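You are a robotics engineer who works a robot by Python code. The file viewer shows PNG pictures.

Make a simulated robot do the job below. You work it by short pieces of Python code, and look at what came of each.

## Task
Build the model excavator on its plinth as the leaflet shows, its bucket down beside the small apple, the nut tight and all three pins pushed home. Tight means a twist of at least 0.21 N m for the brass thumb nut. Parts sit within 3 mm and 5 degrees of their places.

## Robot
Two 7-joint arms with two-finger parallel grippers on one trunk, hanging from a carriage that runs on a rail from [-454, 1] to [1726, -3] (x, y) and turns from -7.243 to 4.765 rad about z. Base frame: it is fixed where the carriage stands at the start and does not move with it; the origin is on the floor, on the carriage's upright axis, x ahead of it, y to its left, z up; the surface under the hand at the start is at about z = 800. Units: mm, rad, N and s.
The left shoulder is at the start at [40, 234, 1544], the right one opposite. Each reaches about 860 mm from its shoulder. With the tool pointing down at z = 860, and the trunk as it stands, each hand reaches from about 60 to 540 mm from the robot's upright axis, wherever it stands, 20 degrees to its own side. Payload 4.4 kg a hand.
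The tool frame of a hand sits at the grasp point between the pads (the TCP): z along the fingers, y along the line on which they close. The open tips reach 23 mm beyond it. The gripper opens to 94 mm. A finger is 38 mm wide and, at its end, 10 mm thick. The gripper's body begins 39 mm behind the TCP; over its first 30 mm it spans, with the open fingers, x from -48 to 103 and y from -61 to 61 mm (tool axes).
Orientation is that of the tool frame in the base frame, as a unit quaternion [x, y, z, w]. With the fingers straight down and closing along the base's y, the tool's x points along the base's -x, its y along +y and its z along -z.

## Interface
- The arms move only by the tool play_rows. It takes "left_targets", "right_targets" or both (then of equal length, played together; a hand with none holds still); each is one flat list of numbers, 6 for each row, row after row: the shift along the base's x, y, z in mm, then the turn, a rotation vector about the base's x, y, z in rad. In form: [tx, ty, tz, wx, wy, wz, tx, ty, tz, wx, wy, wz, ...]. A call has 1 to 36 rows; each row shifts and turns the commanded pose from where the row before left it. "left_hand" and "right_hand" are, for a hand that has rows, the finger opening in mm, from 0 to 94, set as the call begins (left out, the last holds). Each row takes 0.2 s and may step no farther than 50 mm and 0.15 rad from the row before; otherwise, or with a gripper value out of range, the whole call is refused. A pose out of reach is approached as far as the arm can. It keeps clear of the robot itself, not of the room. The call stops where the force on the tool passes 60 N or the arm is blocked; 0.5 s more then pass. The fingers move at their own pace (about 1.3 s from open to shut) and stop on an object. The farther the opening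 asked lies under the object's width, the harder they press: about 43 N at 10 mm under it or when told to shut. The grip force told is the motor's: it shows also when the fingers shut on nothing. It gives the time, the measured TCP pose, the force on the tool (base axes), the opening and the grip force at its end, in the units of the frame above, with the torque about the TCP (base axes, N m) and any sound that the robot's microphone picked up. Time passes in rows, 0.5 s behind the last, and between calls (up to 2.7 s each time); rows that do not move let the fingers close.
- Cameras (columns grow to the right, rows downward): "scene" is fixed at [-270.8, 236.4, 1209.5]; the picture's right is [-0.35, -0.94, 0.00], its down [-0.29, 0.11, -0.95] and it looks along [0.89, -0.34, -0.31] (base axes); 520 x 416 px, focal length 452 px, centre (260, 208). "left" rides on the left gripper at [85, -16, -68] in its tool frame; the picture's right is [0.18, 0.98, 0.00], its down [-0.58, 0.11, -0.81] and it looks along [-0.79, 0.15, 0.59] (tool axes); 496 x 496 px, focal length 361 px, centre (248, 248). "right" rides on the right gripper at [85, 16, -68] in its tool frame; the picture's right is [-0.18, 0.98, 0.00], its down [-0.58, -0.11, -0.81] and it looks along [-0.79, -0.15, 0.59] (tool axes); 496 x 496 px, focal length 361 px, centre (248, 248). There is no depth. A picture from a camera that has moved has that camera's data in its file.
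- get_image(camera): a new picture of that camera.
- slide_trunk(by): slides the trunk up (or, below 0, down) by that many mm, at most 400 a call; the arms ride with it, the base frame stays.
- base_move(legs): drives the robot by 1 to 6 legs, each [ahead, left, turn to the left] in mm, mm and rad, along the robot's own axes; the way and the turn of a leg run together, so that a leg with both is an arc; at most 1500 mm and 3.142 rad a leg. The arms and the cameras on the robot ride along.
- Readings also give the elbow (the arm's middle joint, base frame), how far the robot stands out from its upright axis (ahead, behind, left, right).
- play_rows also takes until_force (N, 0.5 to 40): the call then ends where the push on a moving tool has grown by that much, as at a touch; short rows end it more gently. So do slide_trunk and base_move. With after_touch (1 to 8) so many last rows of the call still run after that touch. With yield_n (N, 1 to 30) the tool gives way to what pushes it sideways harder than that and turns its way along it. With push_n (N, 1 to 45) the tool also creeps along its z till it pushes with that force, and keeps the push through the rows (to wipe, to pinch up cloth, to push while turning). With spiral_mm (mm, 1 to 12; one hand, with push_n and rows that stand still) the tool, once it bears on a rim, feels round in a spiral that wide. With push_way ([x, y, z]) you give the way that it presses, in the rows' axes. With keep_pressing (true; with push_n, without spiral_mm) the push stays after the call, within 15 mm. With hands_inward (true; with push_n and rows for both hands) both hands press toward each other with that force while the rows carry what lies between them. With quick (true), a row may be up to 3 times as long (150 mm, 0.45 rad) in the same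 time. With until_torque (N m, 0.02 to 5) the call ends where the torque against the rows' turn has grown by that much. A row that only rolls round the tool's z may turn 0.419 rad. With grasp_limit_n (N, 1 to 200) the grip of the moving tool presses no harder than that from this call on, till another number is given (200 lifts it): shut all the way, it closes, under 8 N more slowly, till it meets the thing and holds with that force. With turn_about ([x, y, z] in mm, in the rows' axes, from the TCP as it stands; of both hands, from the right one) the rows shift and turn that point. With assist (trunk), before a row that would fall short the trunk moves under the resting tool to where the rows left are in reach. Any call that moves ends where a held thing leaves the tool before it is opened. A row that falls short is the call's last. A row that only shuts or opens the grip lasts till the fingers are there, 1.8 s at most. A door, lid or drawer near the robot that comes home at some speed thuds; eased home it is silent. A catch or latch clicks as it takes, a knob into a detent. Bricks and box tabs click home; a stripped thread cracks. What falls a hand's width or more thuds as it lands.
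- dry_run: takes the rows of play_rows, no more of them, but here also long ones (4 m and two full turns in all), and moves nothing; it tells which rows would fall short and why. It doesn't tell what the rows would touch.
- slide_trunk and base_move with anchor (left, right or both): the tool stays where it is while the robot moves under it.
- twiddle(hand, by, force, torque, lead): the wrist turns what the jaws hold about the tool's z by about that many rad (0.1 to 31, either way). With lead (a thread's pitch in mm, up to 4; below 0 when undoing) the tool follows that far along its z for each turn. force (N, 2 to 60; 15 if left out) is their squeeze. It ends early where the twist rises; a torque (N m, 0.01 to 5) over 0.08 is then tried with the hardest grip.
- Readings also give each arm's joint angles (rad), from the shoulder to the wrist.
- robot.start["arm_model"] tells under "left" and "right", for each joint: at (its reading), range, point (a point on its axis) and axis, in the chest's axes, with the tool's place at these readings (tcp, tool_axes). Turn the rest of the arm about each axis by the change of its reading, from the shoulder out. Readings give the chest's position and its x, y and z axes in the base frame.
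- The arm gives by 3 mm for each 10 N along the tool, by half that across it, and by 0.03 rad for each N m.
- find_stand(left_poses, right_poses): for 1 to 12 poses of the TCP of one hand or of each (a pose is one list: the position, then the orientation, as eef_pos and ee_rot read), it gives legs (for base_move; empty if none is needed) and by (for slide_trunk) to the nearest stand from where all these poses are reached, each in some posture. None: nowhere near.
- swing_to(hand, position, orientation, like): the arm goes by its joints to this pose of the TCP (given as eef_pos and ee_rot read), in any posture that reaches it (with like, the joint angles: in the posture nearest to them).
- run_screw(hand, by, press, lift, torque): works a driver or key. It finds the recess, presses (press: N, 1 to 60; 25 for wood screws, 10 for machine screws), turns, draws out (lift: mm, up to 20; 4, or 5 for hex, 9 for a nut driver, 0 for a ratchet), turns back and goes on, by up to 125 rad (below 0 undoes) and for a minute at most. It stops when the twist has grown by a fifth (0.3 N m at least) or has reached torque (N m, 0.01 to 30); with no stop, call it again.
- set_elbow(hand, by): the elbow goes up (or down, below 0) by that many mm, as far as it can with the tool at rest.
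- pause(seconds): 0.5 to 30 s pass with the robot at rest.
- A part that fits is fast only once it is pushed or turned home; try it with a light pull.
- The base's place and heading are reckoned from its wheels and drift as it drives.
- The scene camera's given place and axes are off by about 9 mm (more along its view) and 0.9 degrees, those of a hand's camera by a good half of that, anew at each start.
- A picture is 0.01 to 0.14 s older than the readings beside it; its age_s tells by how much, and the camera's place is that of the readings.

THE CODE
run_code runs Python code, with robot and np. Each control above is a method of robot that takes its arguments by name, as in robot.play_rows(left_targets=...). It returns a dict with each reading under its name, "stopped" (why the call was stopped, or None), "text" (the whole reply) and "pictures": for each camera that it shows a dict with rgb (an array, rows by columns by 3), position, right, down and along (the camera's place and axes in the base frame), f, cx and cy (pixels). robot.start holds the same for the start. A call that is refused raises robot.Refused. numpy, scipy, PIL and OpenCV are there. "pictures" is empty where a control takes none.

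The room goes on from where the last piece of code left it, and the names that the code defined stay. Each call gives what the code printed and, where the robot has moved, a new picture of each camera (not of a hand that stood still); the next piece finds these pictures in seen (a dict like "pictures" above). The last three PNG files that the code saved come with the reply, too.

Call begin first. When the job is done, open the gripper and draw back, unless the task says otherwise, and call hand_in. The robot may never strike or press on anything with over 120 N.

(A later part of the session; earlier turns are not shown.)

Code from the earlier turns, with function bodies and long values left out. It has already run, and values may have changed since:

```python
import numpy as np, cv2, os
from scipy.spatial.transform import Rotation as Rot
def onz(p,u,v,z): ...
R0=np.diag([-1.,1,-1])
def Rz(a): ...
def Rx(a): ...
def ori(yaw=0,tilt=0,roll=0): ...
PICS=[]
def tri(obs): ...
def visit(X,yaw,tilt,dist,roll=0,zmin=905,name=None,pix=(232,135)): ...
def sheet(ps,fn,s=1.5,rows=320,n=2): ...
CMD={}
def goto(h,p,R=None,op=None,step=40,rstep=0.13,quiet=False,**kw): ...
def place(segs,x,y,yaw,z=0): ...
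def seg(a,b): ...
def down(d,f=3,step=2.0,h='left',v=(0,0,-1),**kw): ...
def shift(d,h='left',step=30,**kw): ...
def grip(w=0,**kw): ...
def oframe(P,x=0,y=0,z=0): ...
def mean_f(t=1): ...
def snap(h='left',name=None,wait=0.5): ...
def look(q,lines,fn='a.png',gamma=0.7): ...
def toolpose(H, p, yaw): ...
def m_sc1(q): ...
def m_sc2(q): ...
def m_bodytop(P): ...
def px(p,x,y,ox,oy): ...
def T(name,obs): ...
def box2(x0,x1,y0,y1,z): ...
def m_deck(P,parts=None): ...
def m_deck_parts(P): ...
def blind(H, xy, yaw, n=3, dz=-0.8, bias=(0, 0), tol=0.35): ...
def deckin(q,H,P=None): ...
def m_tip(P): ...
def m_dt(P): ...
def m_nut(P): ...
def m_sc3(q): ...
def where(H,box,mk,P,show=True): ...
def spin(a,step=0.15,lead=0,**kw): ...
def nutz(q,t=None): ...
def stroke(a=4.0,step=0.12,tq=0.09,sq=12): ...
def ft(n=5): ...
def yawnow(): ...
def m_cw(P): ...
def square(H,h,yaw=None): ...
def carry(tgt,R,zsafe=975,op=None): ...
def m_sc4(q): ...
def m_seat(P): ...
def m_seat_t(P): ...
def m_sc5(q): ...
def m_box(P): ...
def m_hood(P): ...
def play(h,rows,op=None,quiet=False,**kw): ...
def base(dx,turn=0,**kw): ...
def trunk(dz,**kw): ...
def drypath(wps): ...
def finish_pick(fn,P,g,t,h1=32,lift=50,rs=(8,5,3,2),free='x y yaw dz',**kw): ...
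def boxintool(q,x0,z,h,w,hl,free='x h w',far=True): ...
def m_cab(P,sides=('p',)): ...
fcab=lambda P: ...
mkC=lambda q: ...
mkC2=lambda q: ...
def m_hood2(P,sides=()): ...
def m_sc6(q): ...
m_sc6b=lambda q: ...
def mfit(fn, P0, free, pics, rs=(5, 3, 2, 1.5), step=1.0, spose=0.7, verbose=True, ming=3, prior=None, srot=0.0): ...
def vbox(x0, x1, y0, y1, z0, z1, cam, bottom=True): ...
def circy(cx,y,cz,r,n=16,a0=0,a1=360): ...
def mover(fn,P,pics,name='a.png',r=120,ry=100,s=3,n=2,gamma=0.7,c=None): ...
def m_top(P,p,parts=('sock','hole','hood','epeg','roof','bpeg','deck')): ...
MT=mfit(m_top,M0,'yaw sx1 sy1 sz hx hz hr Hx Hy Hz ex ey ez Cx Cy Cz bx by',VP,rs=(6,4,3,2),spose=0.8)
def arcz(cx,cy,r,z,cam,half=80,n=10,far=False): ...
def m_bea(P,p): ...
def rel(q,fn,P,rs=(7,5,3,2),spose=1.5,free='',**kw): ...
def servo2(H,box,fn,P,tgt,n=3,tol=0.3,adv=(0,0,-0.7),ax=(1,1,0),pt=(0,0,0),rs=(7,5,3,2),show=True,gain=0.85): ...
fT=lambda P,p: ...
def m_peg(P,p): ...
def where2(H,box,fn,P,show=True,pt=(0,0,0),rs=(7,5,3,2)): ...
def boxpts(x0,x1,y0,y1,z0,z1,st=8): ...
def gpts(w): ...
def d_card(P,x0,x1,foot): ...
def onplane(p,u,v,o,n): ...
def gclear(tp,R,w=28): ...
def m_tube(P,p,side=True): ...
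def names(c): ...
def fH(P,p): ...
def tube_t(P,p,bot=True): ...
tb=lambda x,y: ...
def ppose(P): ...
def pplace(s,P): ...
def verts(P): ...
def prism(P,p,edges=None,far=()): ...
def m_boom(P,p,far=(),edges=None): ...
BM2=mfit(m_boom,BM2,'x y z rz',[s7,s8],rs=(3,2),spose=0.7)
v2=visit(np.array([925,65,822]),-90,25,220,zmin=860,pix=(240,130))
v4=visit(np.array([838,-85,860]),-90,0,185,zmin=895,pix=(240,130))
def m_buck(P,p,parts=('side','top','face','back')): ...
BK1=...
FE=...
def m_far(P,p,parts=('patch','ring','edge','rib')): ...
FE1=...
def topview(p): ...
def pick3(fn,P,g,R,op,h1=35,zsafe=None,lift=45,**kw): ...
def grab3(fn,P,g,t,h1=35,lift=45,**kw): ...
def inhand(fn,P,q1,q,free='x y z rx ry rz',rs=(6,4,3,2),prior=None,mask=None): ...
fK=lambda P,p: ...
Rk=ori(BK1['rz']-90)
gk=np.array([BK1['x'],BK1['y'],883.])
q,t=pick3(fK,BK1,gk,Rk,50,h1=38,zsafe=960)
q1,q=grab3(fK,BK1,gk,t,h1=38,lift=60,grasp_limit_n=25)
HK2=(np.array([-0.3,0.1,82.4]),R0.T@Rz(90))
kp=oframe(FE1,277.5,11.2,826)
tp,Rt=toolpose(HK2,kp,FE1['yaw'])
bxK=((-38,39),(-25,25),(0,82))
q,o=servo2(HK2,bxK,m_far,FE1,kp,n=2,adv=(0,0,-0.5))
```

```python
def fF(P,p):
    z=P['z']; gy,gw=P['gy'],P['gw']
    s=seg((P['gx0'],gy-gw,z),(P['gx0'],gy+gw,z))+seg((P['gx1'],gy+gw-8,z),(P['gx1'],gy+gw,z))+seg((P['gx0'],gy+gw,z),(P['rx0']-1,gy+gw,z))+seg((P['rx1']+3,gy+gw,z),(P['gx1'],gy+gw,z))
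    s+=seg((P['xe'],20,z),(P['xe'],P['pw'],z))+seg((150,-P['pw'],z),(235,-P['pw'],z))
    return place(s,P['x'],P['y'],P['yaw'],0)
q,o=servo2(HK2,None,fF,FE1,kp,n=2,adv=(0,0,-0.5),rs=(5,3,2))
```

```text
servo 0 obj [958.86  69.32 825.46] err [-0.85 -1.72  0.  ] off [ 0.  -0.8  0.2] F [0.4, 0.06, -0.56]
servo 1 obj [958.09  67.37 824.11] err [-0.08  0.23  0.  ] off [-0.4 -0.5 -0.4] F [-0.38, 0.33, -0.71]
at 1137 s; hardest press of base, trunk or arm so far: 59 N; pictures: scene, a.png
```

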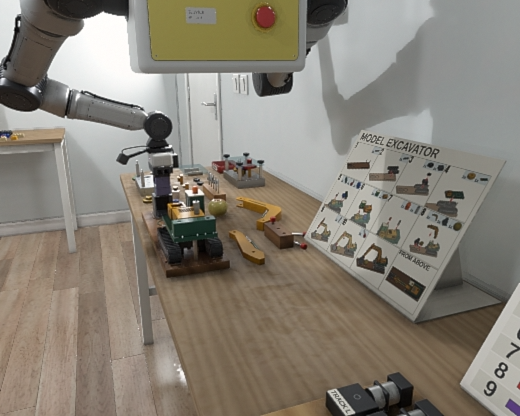

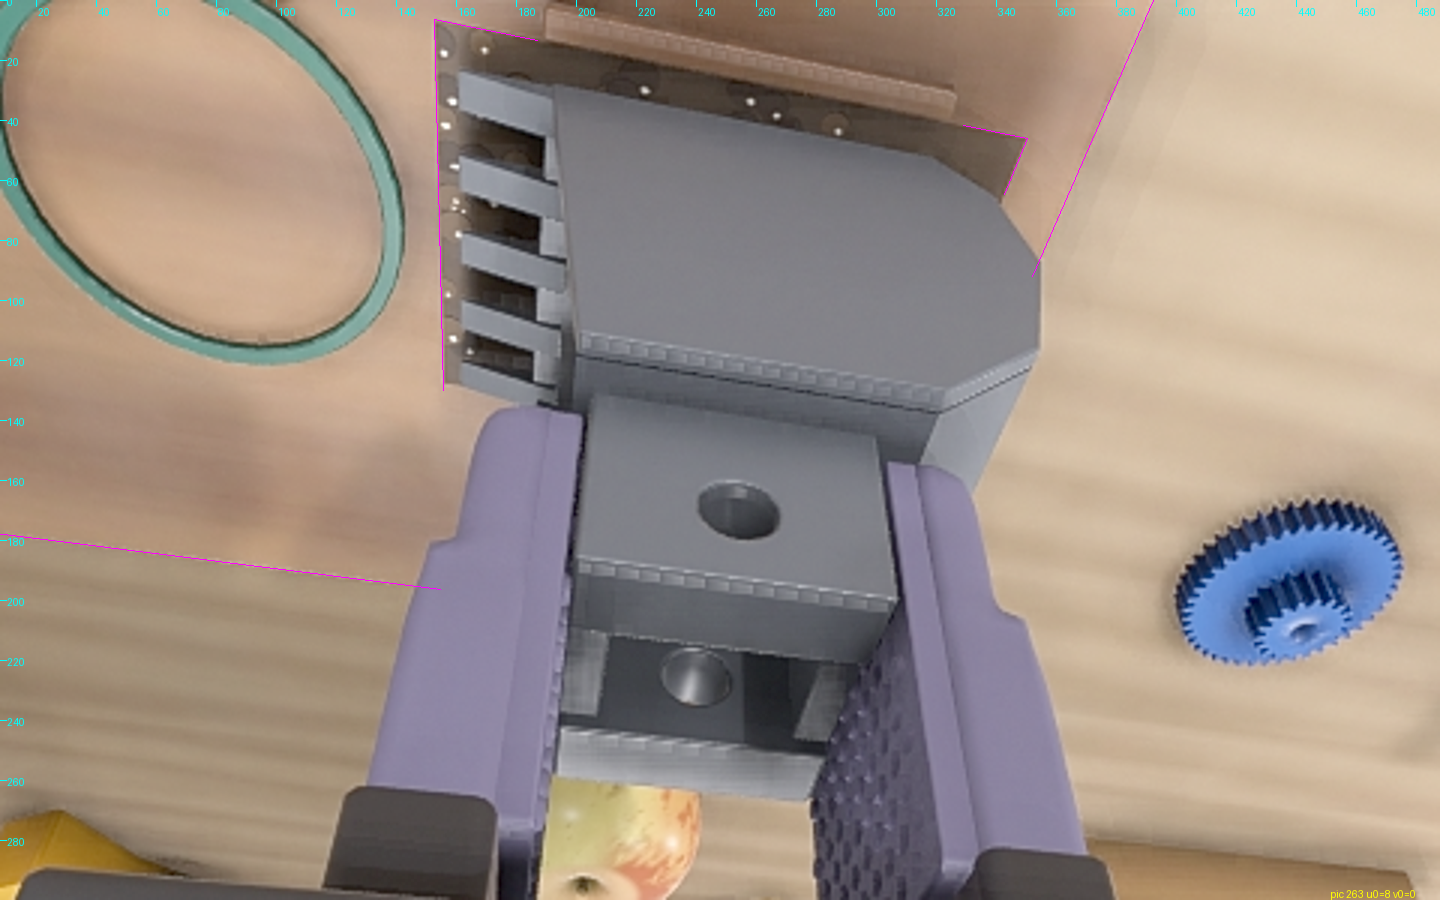

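```python
r=down(7,3,step=0.6,quiet=True); print(r['stopped'])
q,o=where2(HK2,None,fF,FE1,rs=(5,3,2))
grip(50,quiet=True); shift([0,0,50],step=8,quiet=True)
q=snap()
BK2=dict(BK1,x=o[0],y=o[1],z=821.0,rz=0); BKREF=dict(BK2)
goto('left',[950,100,960],ori(-90,5),op=80,quiet=True); q=snap()
t,Q=rel(q,fF,FE1,rs=(5,3,2)); q2=dict(q,position=q['position']-Q['_off'][0])
BK2=mfit(fK,BK2,'x y z rz',[q2],spose=0); print(Rz(-FE1['yaw'])@(np.array([BK2['x'],BK2['y'],0])-oframe(FE1)))
look(q2,np.r_[fK(BK2,q2),fF(FE1,q2)])
```

```text
left p [958.3  67.2 902.8] yaw -89.9 z [-0.003 -0.    -1.   ] F [-0.2, -0.2, -0.6] T [0.02, 0.01, 0.01] w 31.7 gf 24.8 | stop: stopped in row 10 (left hand): the force on the tool changed by as much as was asked; the commanded pose now lies on the row's line, as far along as the tool got 
   !! ["stopped in row 10 (left hand): the force on the tool changed by as much as was asked; the commanded pose now lies on the row's line, as far along as the tool got"]
stopped in row 10 (left hand): the force on the tool changed by as much as was asked; the commanded pose now lies on the row's line, as far along as the tool got
obj [958.13  67.43 820.25] tool [958.4  67.5 902.5] F [0.04, 0.01, 0.17] T [0.04, 0.01, 0.02]
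x=958.22(0.03) y=67.26(0.05) z=819.99(0.07) rz=0.21(0.06) | n [508] rms 0.28 off [[-0.0, -0.0, -0.0]]
[277.706  10.859   0.   ]
at 1145 s; hardest press of base, trunk or arm so far: 59 N; pictures: scene, left, a.png
```

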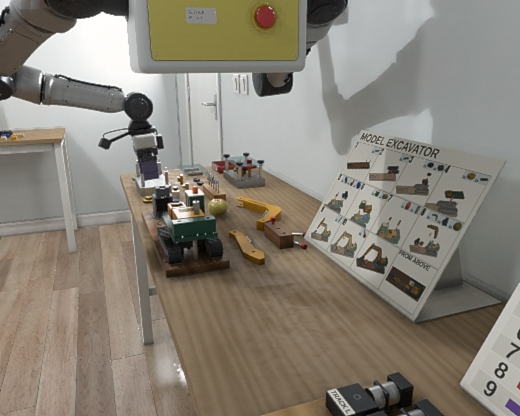

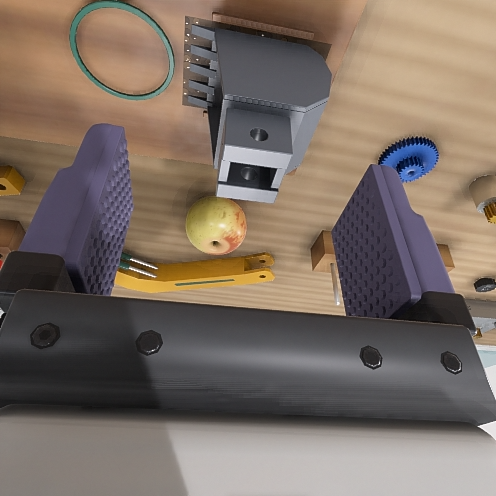

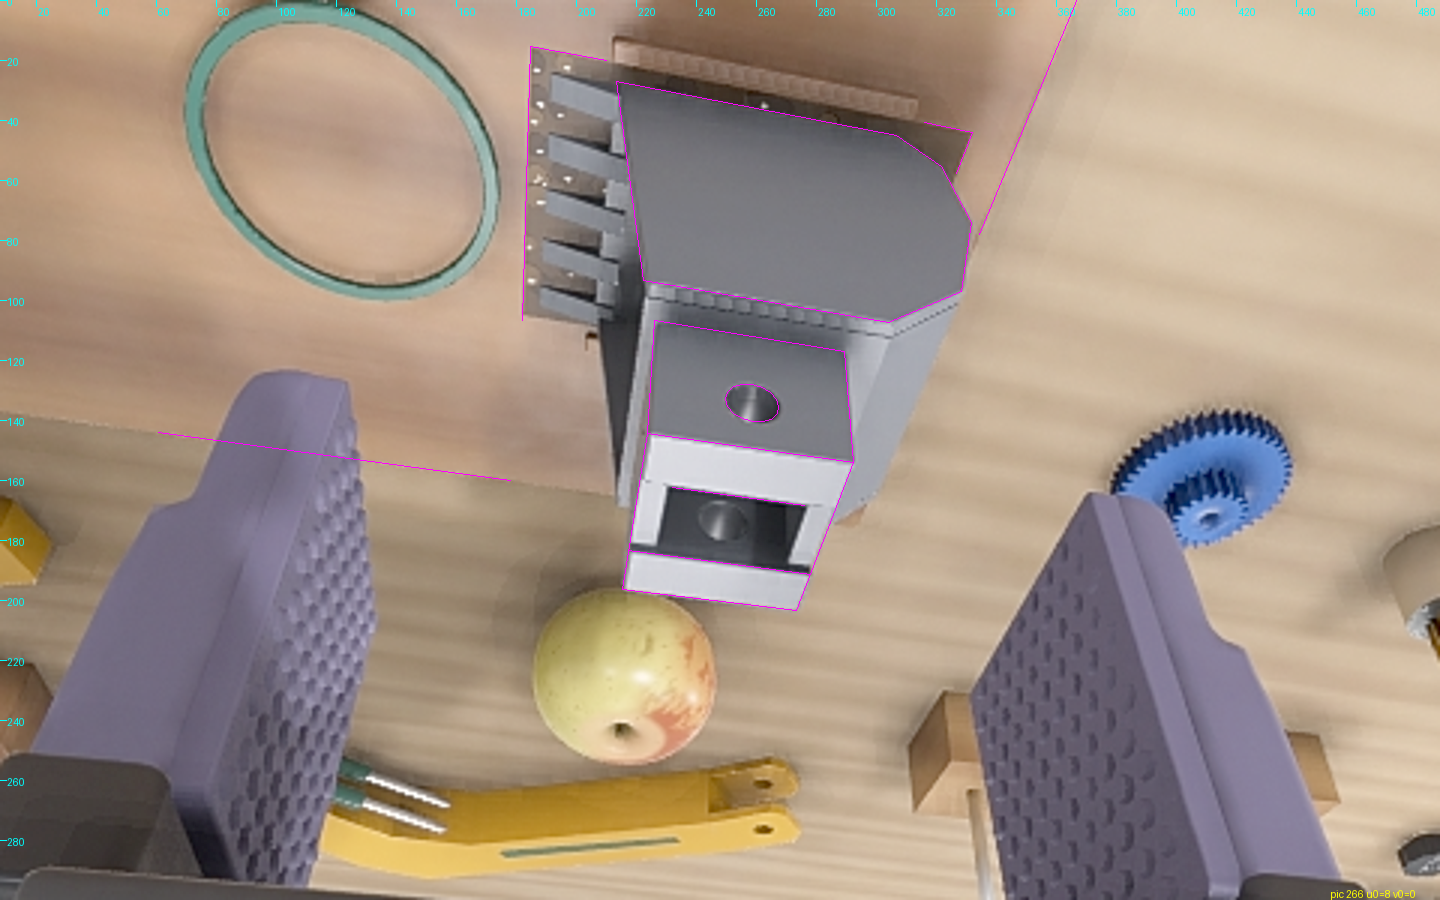

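```python
def m_sph(P,p,n=36):
    c=np.array([P['x'],P['y'],P['z']]); Sc=np.array([P['a'],P['a'],P['c']]); o=(p['position']-c)/Sc; D=np.linalg.norm(o); d=o/D
    u=np.cross(d,[0,0,1.]); u/=np.linalg.norm(u); v=np.cross(d,u); t=np.linspace(0,2*np.pi,n+1)
    Q=(d/D+np.sqrt(1-1/D**2)*(np.cos(t)[:,None]*u+np.sin(t)[:,None]*v))*Sc+c
    return np.array([[Q[i],Q[i+1]] for i in range(n)])
AP_=[PICS[258],v2,v4,PICS[255],PICS[266]]
AL=mfit(m_sph,dict(x=953,y=-86,z=824,a=27,c=25),'x y z a c',AP_,rs=(10,6,4,2),spose=0.8)
mover(m_sph,AL,AP_,r=70,ry=70,s=3.5,n=3)
Ra_=ori(0); ga=np.array([AL['x'],AL['y'],AL['z']+9])
drypath([(np.array([950,0,980.]),ori(-45)),(ga+[0,0,70],Ra_),(ga,Ra_),(ga+[0,0,90],Ra_),(np.array([883,67,925.]),Ra_),(np.array([883,67,855.]),Ra_)])
```

```text
x=953.51(0.47) y=-89.06(0.63) z=822.06(0.63) a=29.19(0.09) c=29.64(0.11) | n [179, 140, 153, 164, 165] rms 0.40 off [[-0.3, -0.2, 0.3], [0.9, 0.7, 0.4], [-0.3, 0.2, 0.2], [0.5, -0.0, -0.8], [-0.9, -0.7, -0.1]]
15 rows: every row is in reach
at 1145 s; hardest press of base, trunk or arm so far: 59 N; pictures: scene, a.png
```

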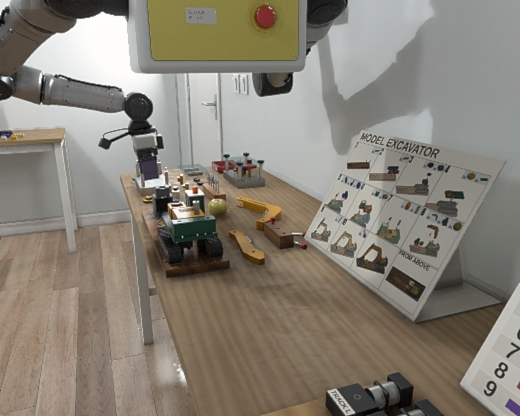

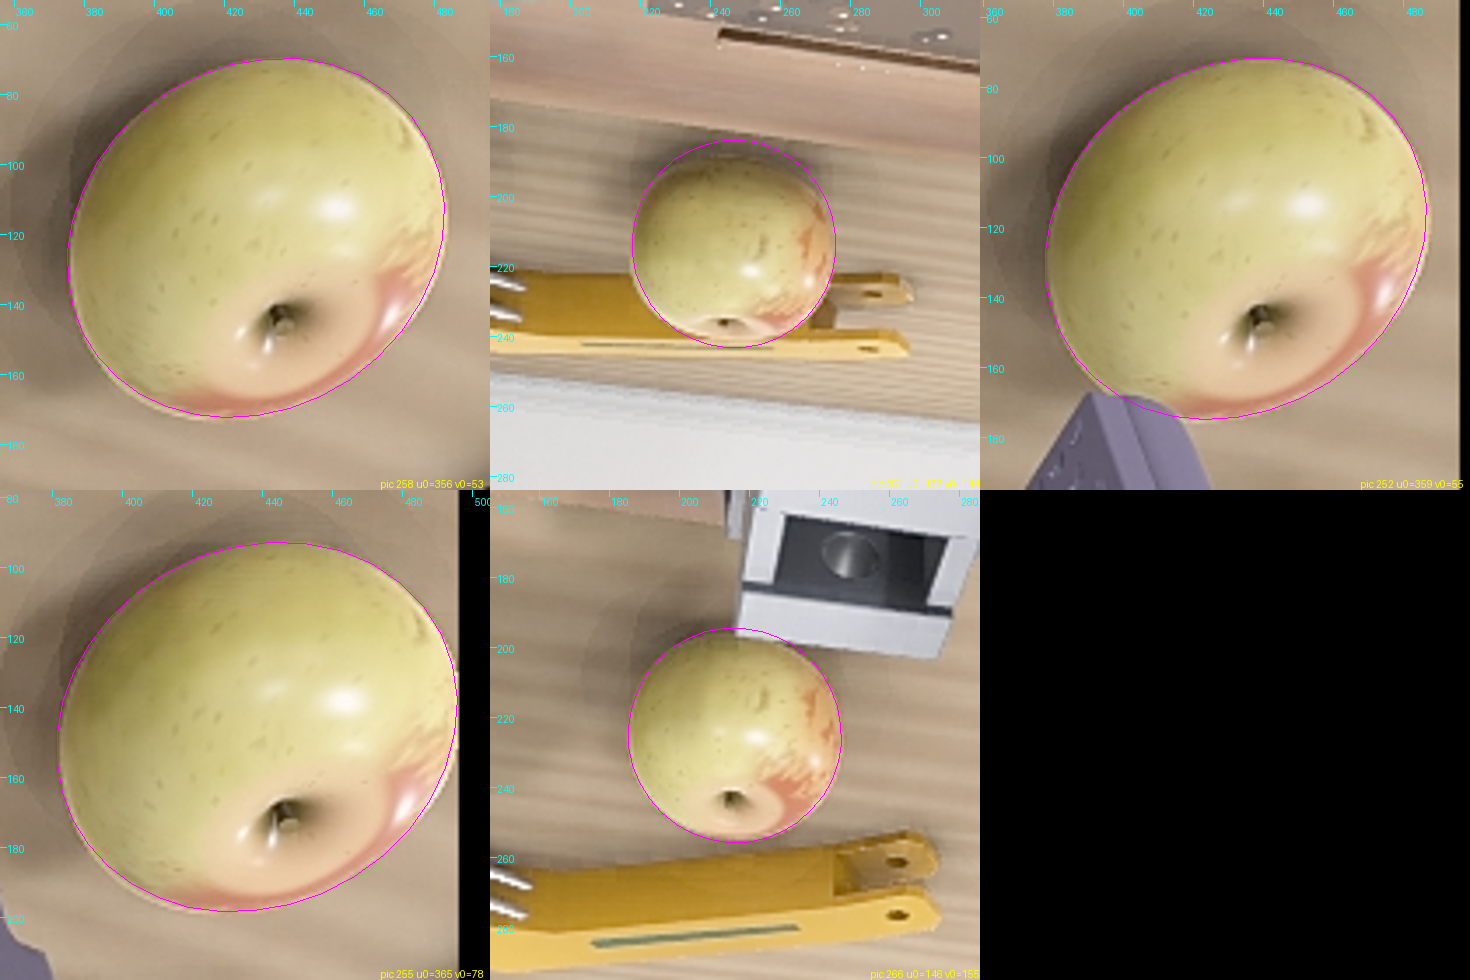

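```python
ga=np.array([AL['x'],AL['y']+0.5,835.])
goto('left',[950,60,985],ori(-80),quiet=True)
goto('left',[950,0,985],ori(-45),quiet=True)
goto('left',ga+[0,0,80],Ra_,op=78,quiet=True)
goto('left',ga+[0,0,50],step=10,quiet=True)
q=snap(); AL2=mfit(m_sph,AL,'x y',[q],rs=(8,5,3),spose=0); look(q,m_sph(AL2,q),'b.png')
e=np.array([AL2['x'],AL2['y'],0])-q['TP']*[1,1,0]; print(e); assert np.linalg.norm(e)<5
shift(e,quiet=True); r=shift([0,0,-50],step=5,quiet=True,until_force=3); assert not r['stopped']
grip(0,grasp_limit_n=8); q1=snap(); print(q1['TP'])
shift([0,0,80],step=12,quiet=True); mean_f(); q=snap()
d=q['TP']-q1['TP']
AL3=mfit(m_sph,dict(AL2,x=AL2['x']+d[0],y=AL2['y']+d[1],z=AL2['z']+d[2]),'x y',[q],rs=(8,5,3),spose=0); look(q,m_sph(AL3,q))
HA=(q['TR'].T@(np.array([AL3['x'],AL3['y'],800+d[2]])-q['TP']),R0.T); print(HA[0])
```

```text
x=954.62(0.03) y=-87.13(0.03) | n [180] rms 0.61 off [[0.0, -0.0, 0.0]]
[0.208 2.166 0.   ]
left p [953.1 -86.6 833.9] yaw 0.2 z [-0.002 -0.    -1.   ] F [-0.2, 0.9, 0.7] T [0.01, 0.0, 0.02] w 56.4 gf 11.1 | stop: None 
[953.081 -86.079 833.753]
meanF [0.14, -0.06, -0.91] T [0.01, 0.02, 0.01] w 56.2 gf 10.7
x=955.51(0.03) y=-84.92(0.04) | n [93] rms 0.62 off [[-0.0, 0.0, 0.0]]
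[-0.89   1.474 33.751]
at 1159 s; hardest press of base, trunk or arm so far: 59 N; pictures: scene, left, b.png, a.png
```

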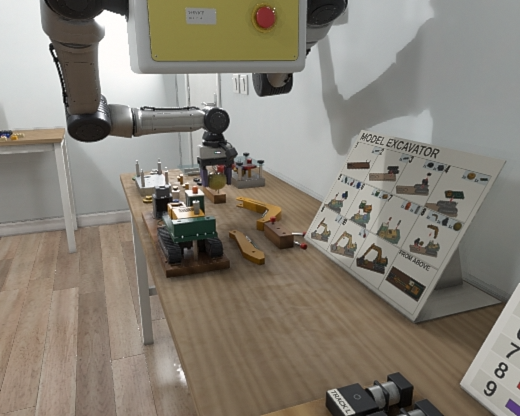

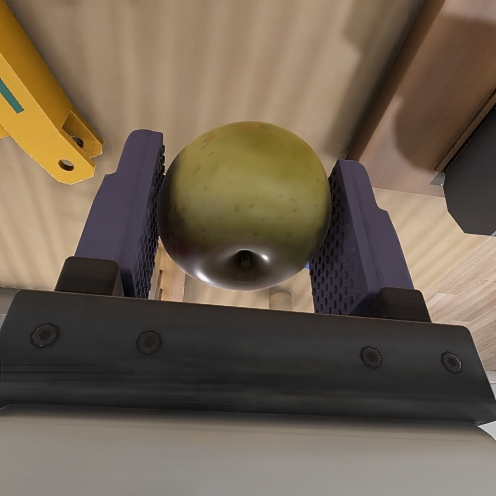

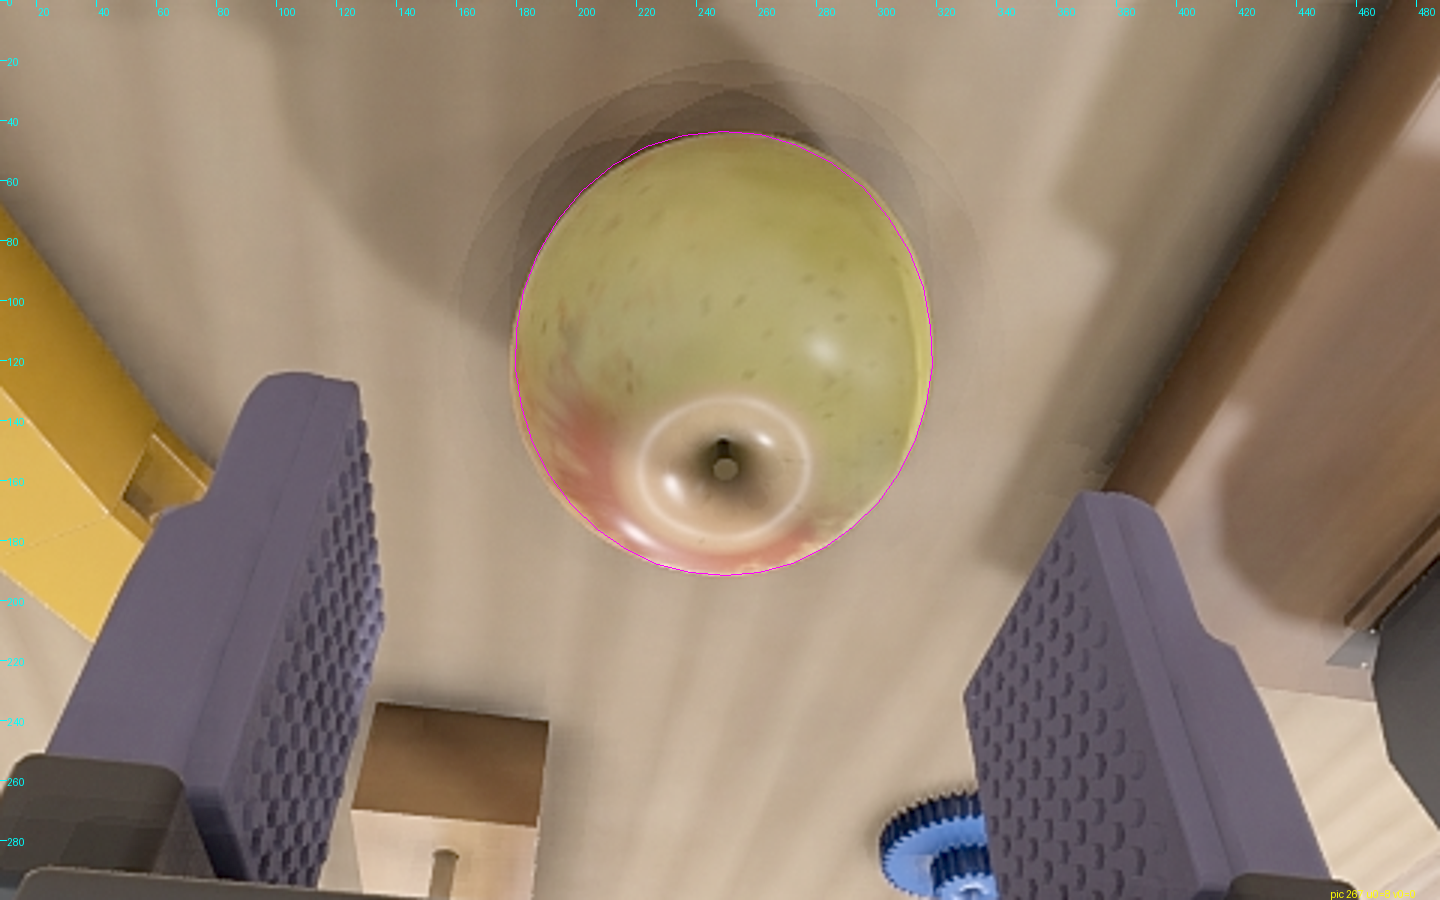

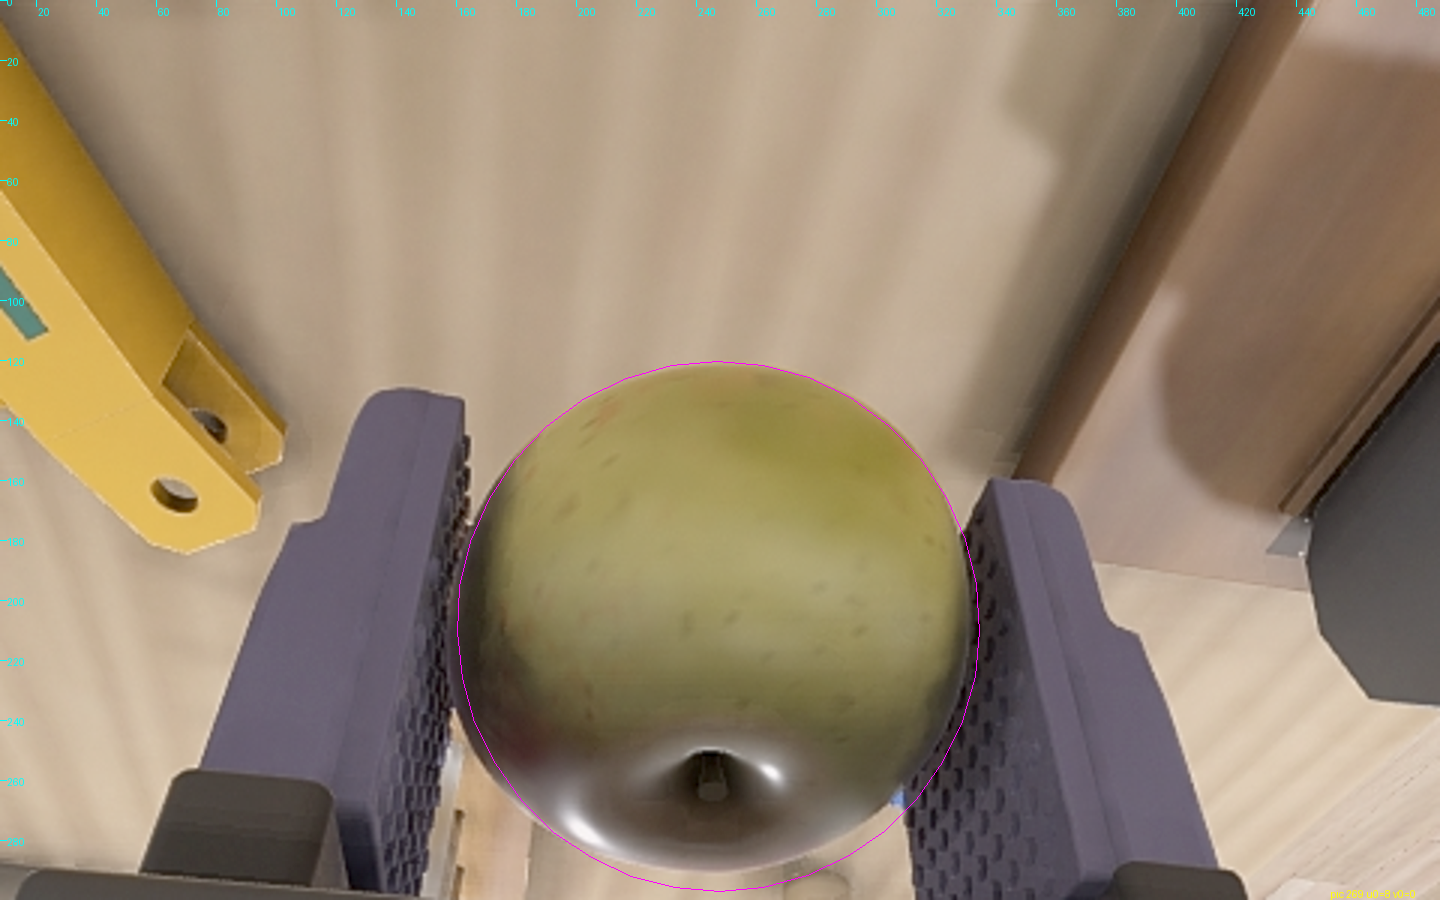

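```python
st,res_=tri([(PICS[258],436,145),(PICS[255],446,171.5),(PICS[267],249.5,156),(PICS[266],215,242.5)]); print(st,res_)
zs=st[2]+d[2]; print('stem in tool',q['TR'].T@(onz(q,245,262,zs)-q['TP']))
HA=(np.array([-0.2,0,33.7]),R0.T)
ap=oframe(FE1,202.6,11.3,821)
tp=ap-Ra_@HA[0]
goto('left',[875,-60,930],step=20,quiet=True)
goto('left',[tp[0],tp[1],930],step=20,quiet=True)
goto('left',tp+[0,0,45],step=10,quiet=True)
def fR(P,p):
    z=P['z']; cam=Rz(-FE['yaw'])@(p['position']-[FE['x'],FE['y'],0])
    s=arcz(P['cx'],P['cy'],P['ri'],z+P['rh'],cam,80,16)+seg((130,P['pw'],z),(260,P['pw'],z))+seg((130,-P['pw'],z),(260,-P['pw'],z))
    return place(s,P['x'],P['y'],P['yaw'],0)
q,o=where2(HA,((-30,30),(-30,30),(5,50)),fR,FE1,rs=(4,3,2)); print(ap)
```

```text
[952.653 -88.031 843.988] [2.4, 1.4, 4.9, 1.2]
stem in tool [ -0.199   0.502 -10.236]
obj [883.51  67.98 865.79] tool [883.1  67.7 898.9] F [0.11, -0.29, -0.83] T [-0.02, 0.03, 0.0]
[883.11   67.585 821.   ]
at 1164 s; hardest press of base, trunk or arm so far: 59 N; pictures: scene, left, a.png
```

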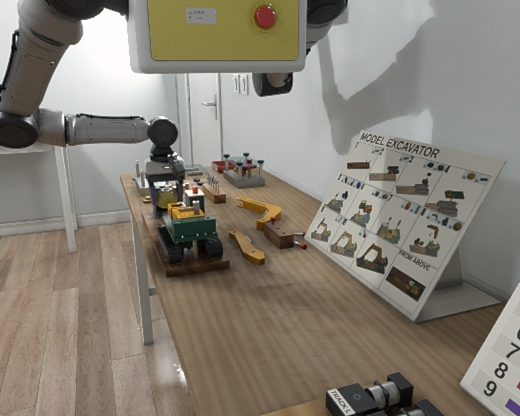

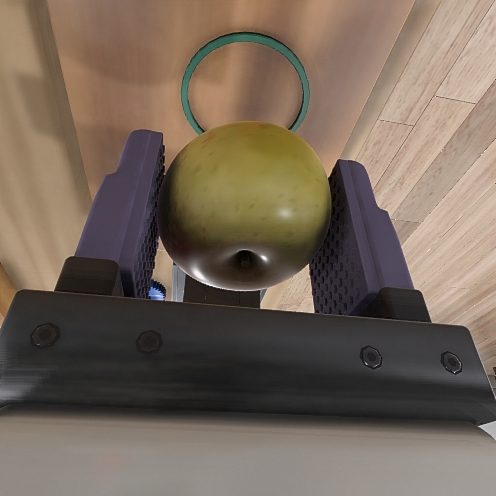

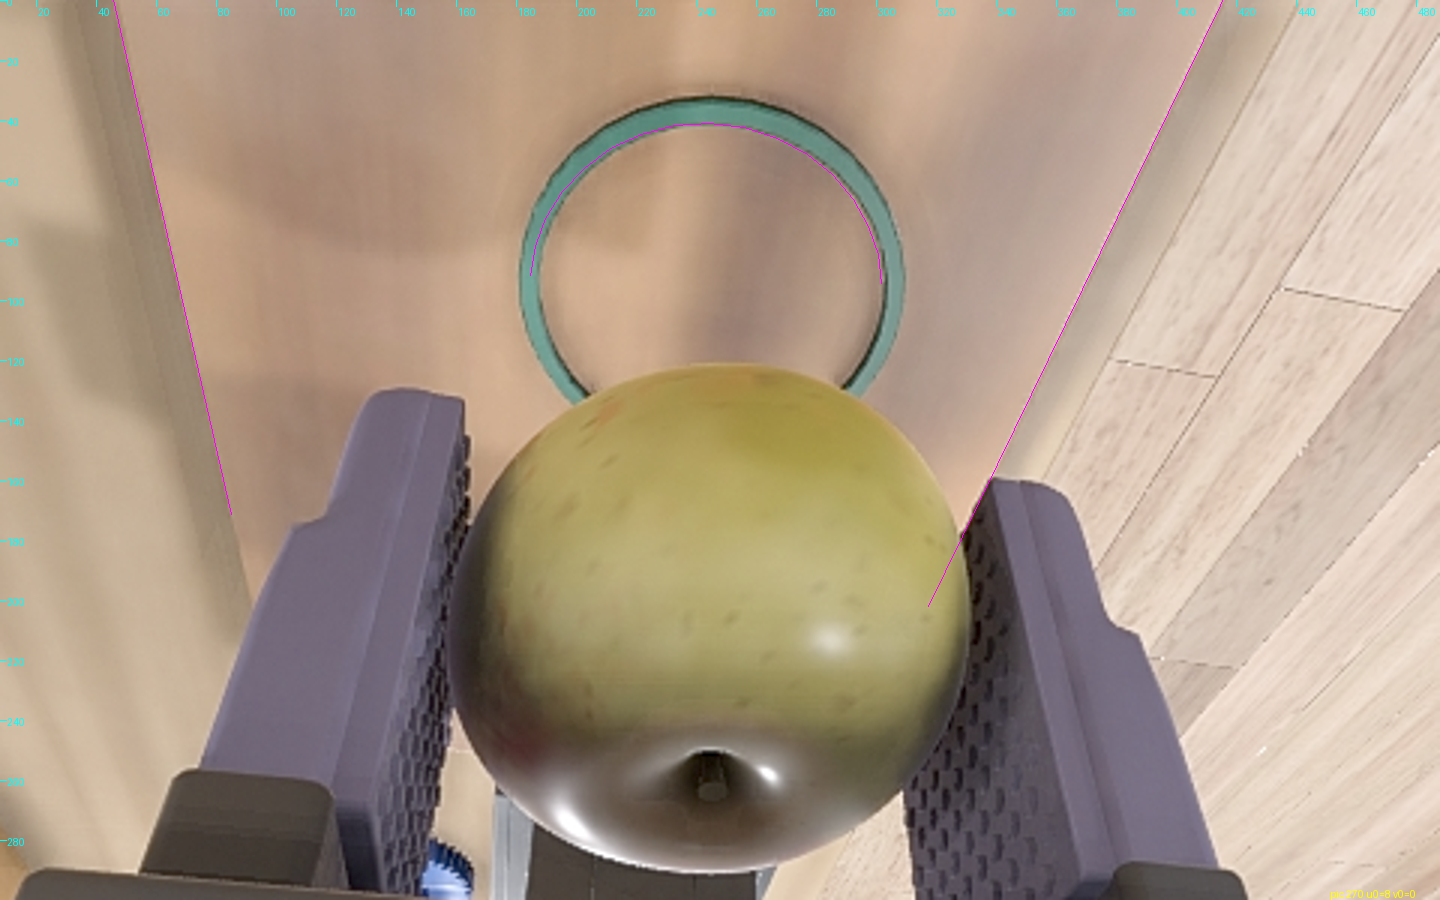

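```python
shift([-0.3,0,-38],step=5,quiet=True,until_force=3)
r=down(12,2,step=0.6)
q,o=where2(HA,((-30,30),(-30,30),(5,50)),fR,FE1,rs=(4,3,2),show=False)
grip(76,quiet=True); shift([0,0,75],step=8,quiet=True)
qa=snap()
goto('left',[890,90,960],ori(-45,5),quiet=True)
qb=visit(np.array([905,67,850]),-90,25,220,zmin=870)
AL4=mfit(m_sph,dict(AL,x=883,y=67.5,z=843),'x y z',[qa,qb],rs=(6,4,2),spose=0.5); print(ap)
sheet([qa,qb],'a.png')
```

```text
left p [881.7  66.3 853.9] yaw 0.2 z [-0.002 -0.    -1.   ] F [-0.8, 0.0, -0.9] T [0.03, 0.02, -0.03] w 56.2 gf 10.6 | stop: stopped in row 11 (left hand): the force on the tool changed by as much as was asked; the commanded pose now lies on the row's line, as far along as the tool got 
   !! ["stopped in row 11 (left hand): the force on the tool changed by as much as was asked; the commanded pose now lies on the row's line, as far along as the tool got"]
obj [882.62  67.44 821.75] tool [882.5  66.4 854.2] F [0.02, -0.13, -0.62] T [0.02, 0.0, 0.01]
pic 273 [905  67 850] -90 25 {'leaf': 353, 'wall': 579, 'z': 900} q [1.094, 0.88, -1.986, 2.157, 0.86, -0.717, -0.077]
x=882.51(0.36) y=65.51(0.36) z=842.87(0.36) | n [176, 156] rms 0.49 off [[1.2, 1.1, 0.2], [-1.2, -1.1, -0.2]]
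[883.11   67.585 821.   ]
at 1177 s; hardest press of base, trunk or arm so far: 59 N; pictures: scene, left, a.png
```

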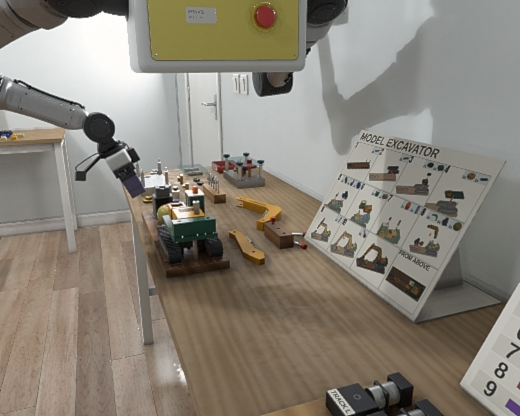

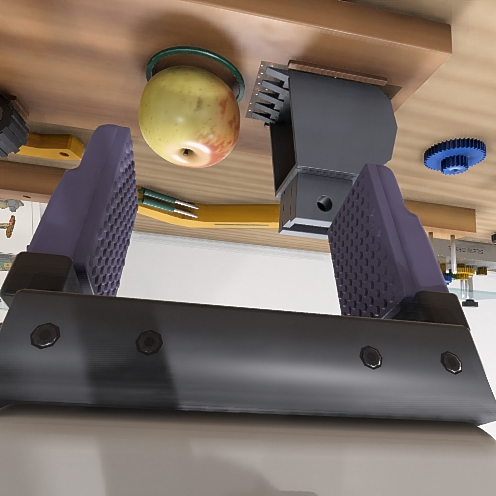

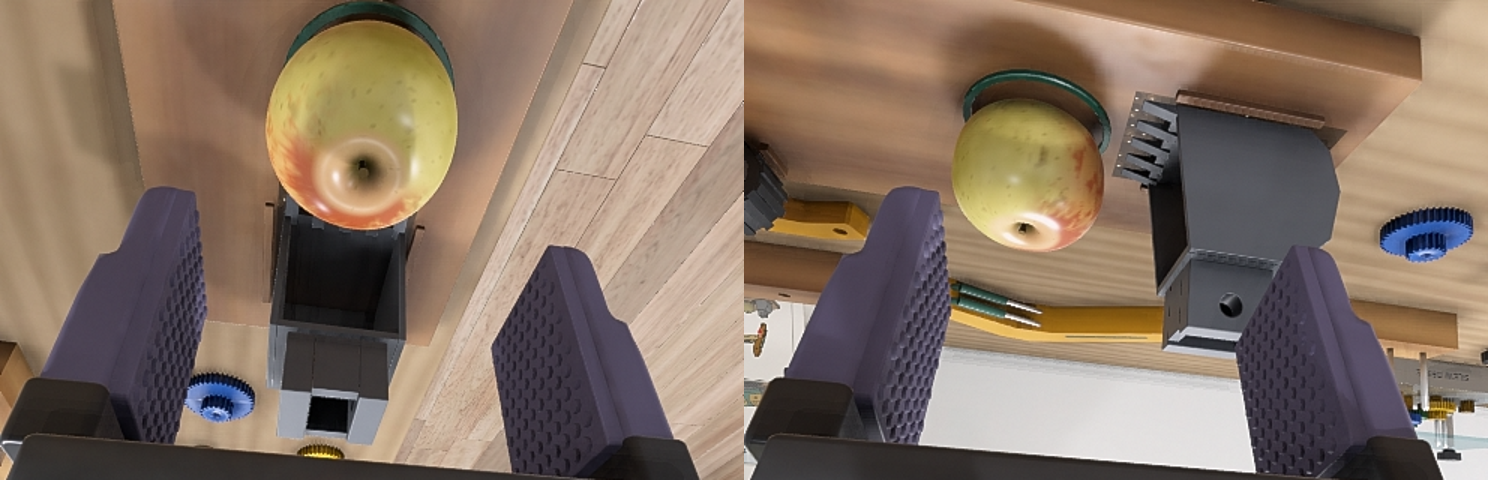

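```python
goto('left',[900,100,1000],ori(-90,5),quiet=True)
Rb2,tb2=ppose(BM2); a9=np.radians(9)
gl=np.array([92,2.0,135.3])
def boomgrip(sgn):
    x=sgn*np.array([np.cos(a9),0,np.sin(a9)]); z=np.array([0,-1.,0]); return np.c_[x,np.cross(z,x),z]
sock=oframe(MT,54.4,11.6+12,882.6); print(sock)
for sgn in(1,-1):
    Gl=boomgrip(sgn); Rp=Rb2@Gl; gp=tb2+Rb2@gl; Rq=Gl; tq=sock+gl
    print(sgn,gp,Rp[:,0],tq)
    mid=Rot.from_matrix(Rp)*Rot.from_rotvec(0.5*(Rot.from_matrix(Rp).inv()*Rot.from_matrix(Rq)).as_rotvec())
    drypath([(np.array([920,-100,980.]),ori(-90+(-24 if sgn>0 else 60))),(gp+[0,0,90],Rp),(gp,Rp),(gp+[0,0,110],Rp),(np.array([910,-130,1010.]),mid.as_matrix()),(np.array([900,-50,1060.]),Rq),(tq+[70,0,45],Rq),(tq+[0,0,45],Rq),(tq,Rq),(tq+[0,50,0],Rq)])
```

```text
[734.953  78.115 882.6  ]
1 [ 934.833 -224.07   826.556] [0.923 0.385 0.   ] [ 826.953   80.115 1017.9  ]
24 rows: left hand would fall short: row 11 (row 11: the arm would meet the other arm; short by 3.0 mm and 0.0 rad; another posture of the arm reaches the last pose; with assist the robot looks for a place from which the rows are in reach)
-1 [ 934.833 -224.07   826.556] [-0.923 -0.385  0.   ] [ 826.953   80.115 1017.9  ]
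25 rows: every row is in reach
at 1178 s; hardest press of base, trunk or arm so far: 59 N; pictures: scene, left
```

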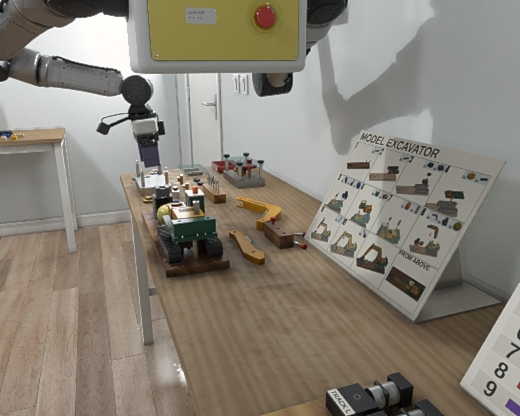

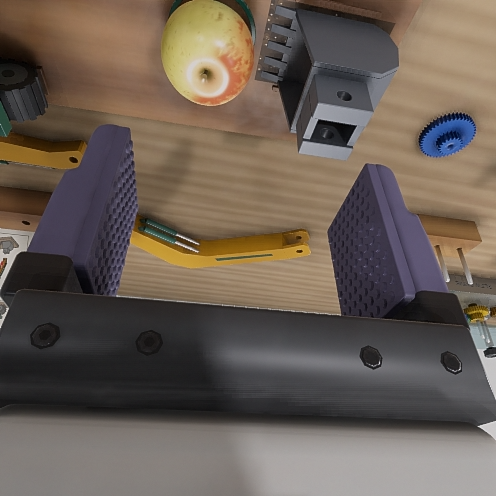

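```python
Gl=boomgrip(-1); Rp=Rb2@Gl; gp=tb2+Rb2@gl; gp[2]=827
goto('left',[920,-100,980],ori(-30),op=56,quiet=True)
goto('left',gp+[0,0,90],Rp,quiet=True)
q,t=pick3(m_boom,BM2,gp,Rp,56,h1=35)
```

```text
hover err [ -0.75   0.79 -35.77]
at 1185 s; hardest press of base, trunk or arm so far: 59 N; pictures: scene, left, a.png
```

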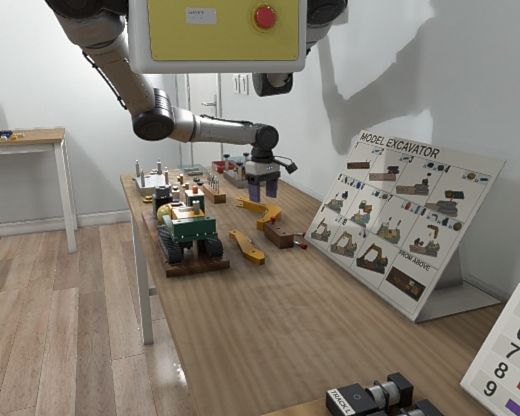

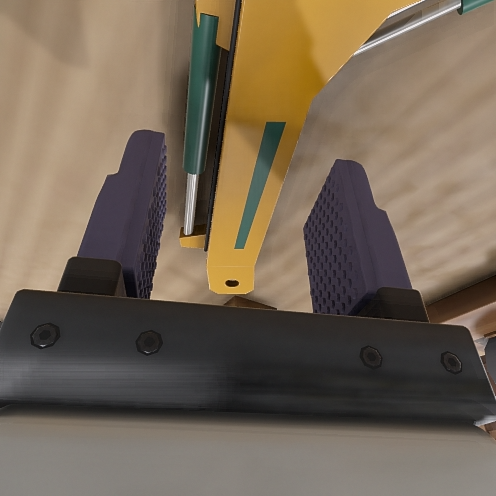

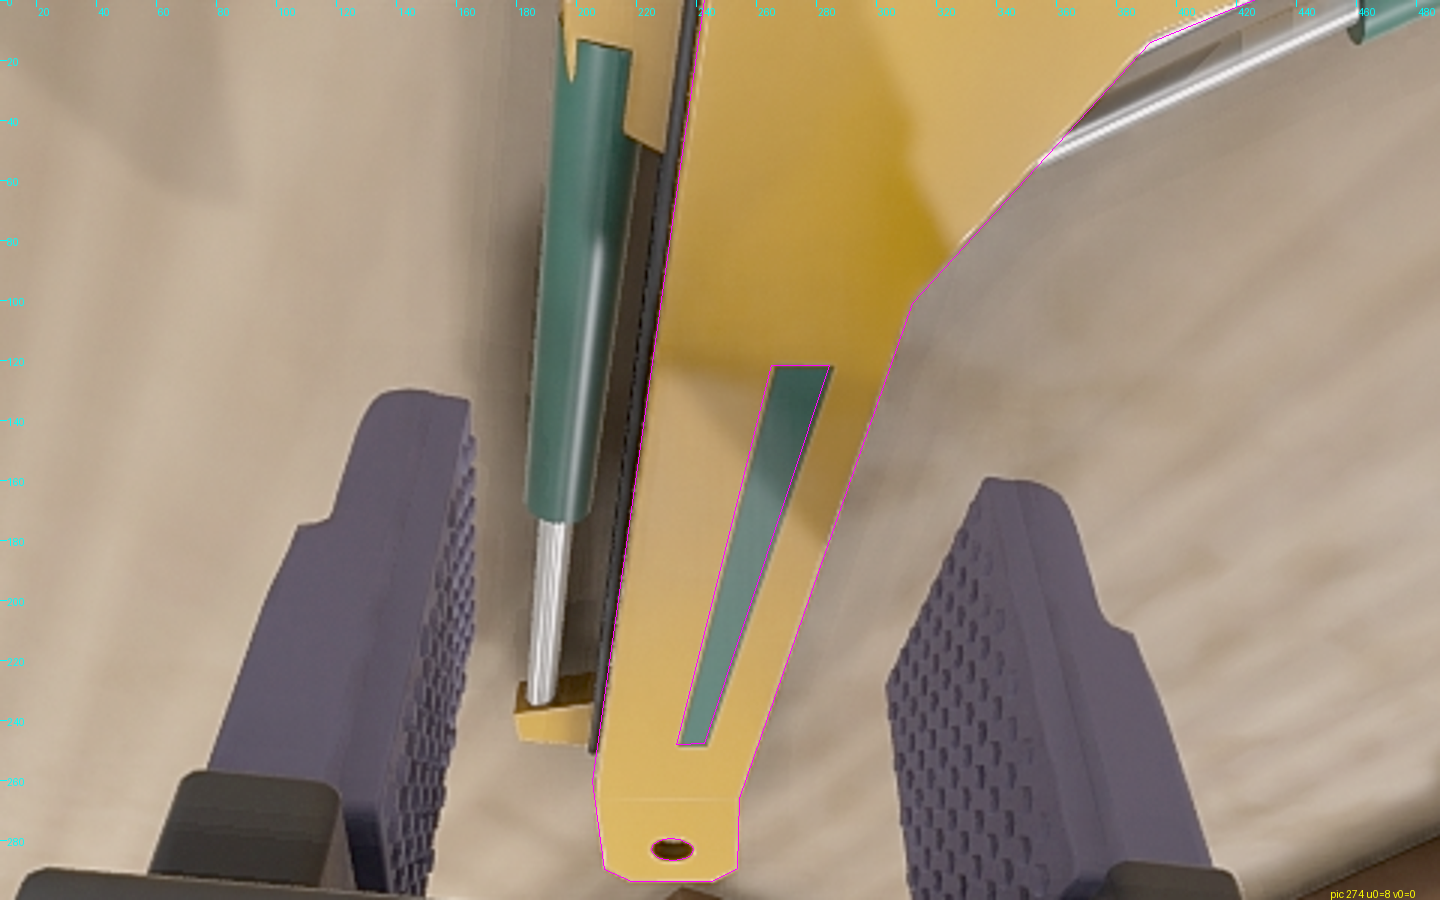

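```python
t,Q=rel(q,m_boom,BM2); off=Q['_off'][0]
for uv in [(183.5,167),(189,100),(194,40),(204,171),(180,238)]:
    X=Rb2.T@(onz(q,*uv,812.5+off[2])-off-tb2); s_=(X[0]-68.1)*np.cos(a9)+(X[2]-114.04)*np.sin(a9); n_=-(X[0]-68.1)*np.sin(a9)+(X[2]-114.04)*np.cos(a9); print(uv,X.round(1),round(s_,1),round(n_,1))
```

```text
(183.5, 167) [107.7 -12.1 163. ] 46.8 42.2
(189, 100) [ 75.8 -12.1 157. ] 14.3 41.3
(194, 40) [ 54.8 -12.1 153.1] -7.0 40.6
(204, 171) [109.8 -12.1 154.2] 47.5 33.1
(180, 238) [158.4 -12.1 171.3] 98.2 42.4
at 1185 s; hardest press of base, trunk or arm so far: 59 N; pictures: none, as the robot has not moved
```

```python
gl=np.array([100.4,2.0,140.4]); gp=tb2+Rb2@gl; gp[2]=827
grip(60,quiet=True)
shift((gp-t)*[1,1,0],quiet=True,step=5)
q=snap(); t,Q=rel(q,m_boom,BM2)
q1,q=grab3(m_boom,BM2,gp,t,h1=35,lift=40,grasp_limit_n=200)
HBm,QB=inhand(m_boom,BM2,q1,q,free='x y z rz')
print((Gl.T@(-gl)).round(2),np.degrees(Rot.from_matrix(HBm[1]@Gl).as_rotvec()))
```

```text
low err [-2.69 -1.55 -3.48] -2.23
left p [ 943.6 -224.1  827.5] yaw 22.4 z [ 0.008 -0.    -1.   ] F [0.0, -0.1, 0.5] T [0.01, 0.06, -0.01] w 41.3 gf 42.2 | stop: None 
meanF [-0.17, 0.1, -0.91] T [0.0, -0.03, -0.01] w 41.3 gf 42.9
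x=785.02(0.14) y=-155.96(0.07) z=866.27(0.11) rz=0.18(0.02) | n [283] rms 0.37 off [[-0.0, 0.0, -0.0]]
in tool [120.96 122.     0.94] [[-0.9866, -0.0065, -0.1632], [0.1632, -0.0024, -0.9866], [0.006, -1.0, 0.0034]]
[121.13 122.97   2.  ] [-0.139  0.372 -0.391]
at 1195 s; hardest press of base, trunk or arm so far: 59 N; pictures: scene, left, a.png
```

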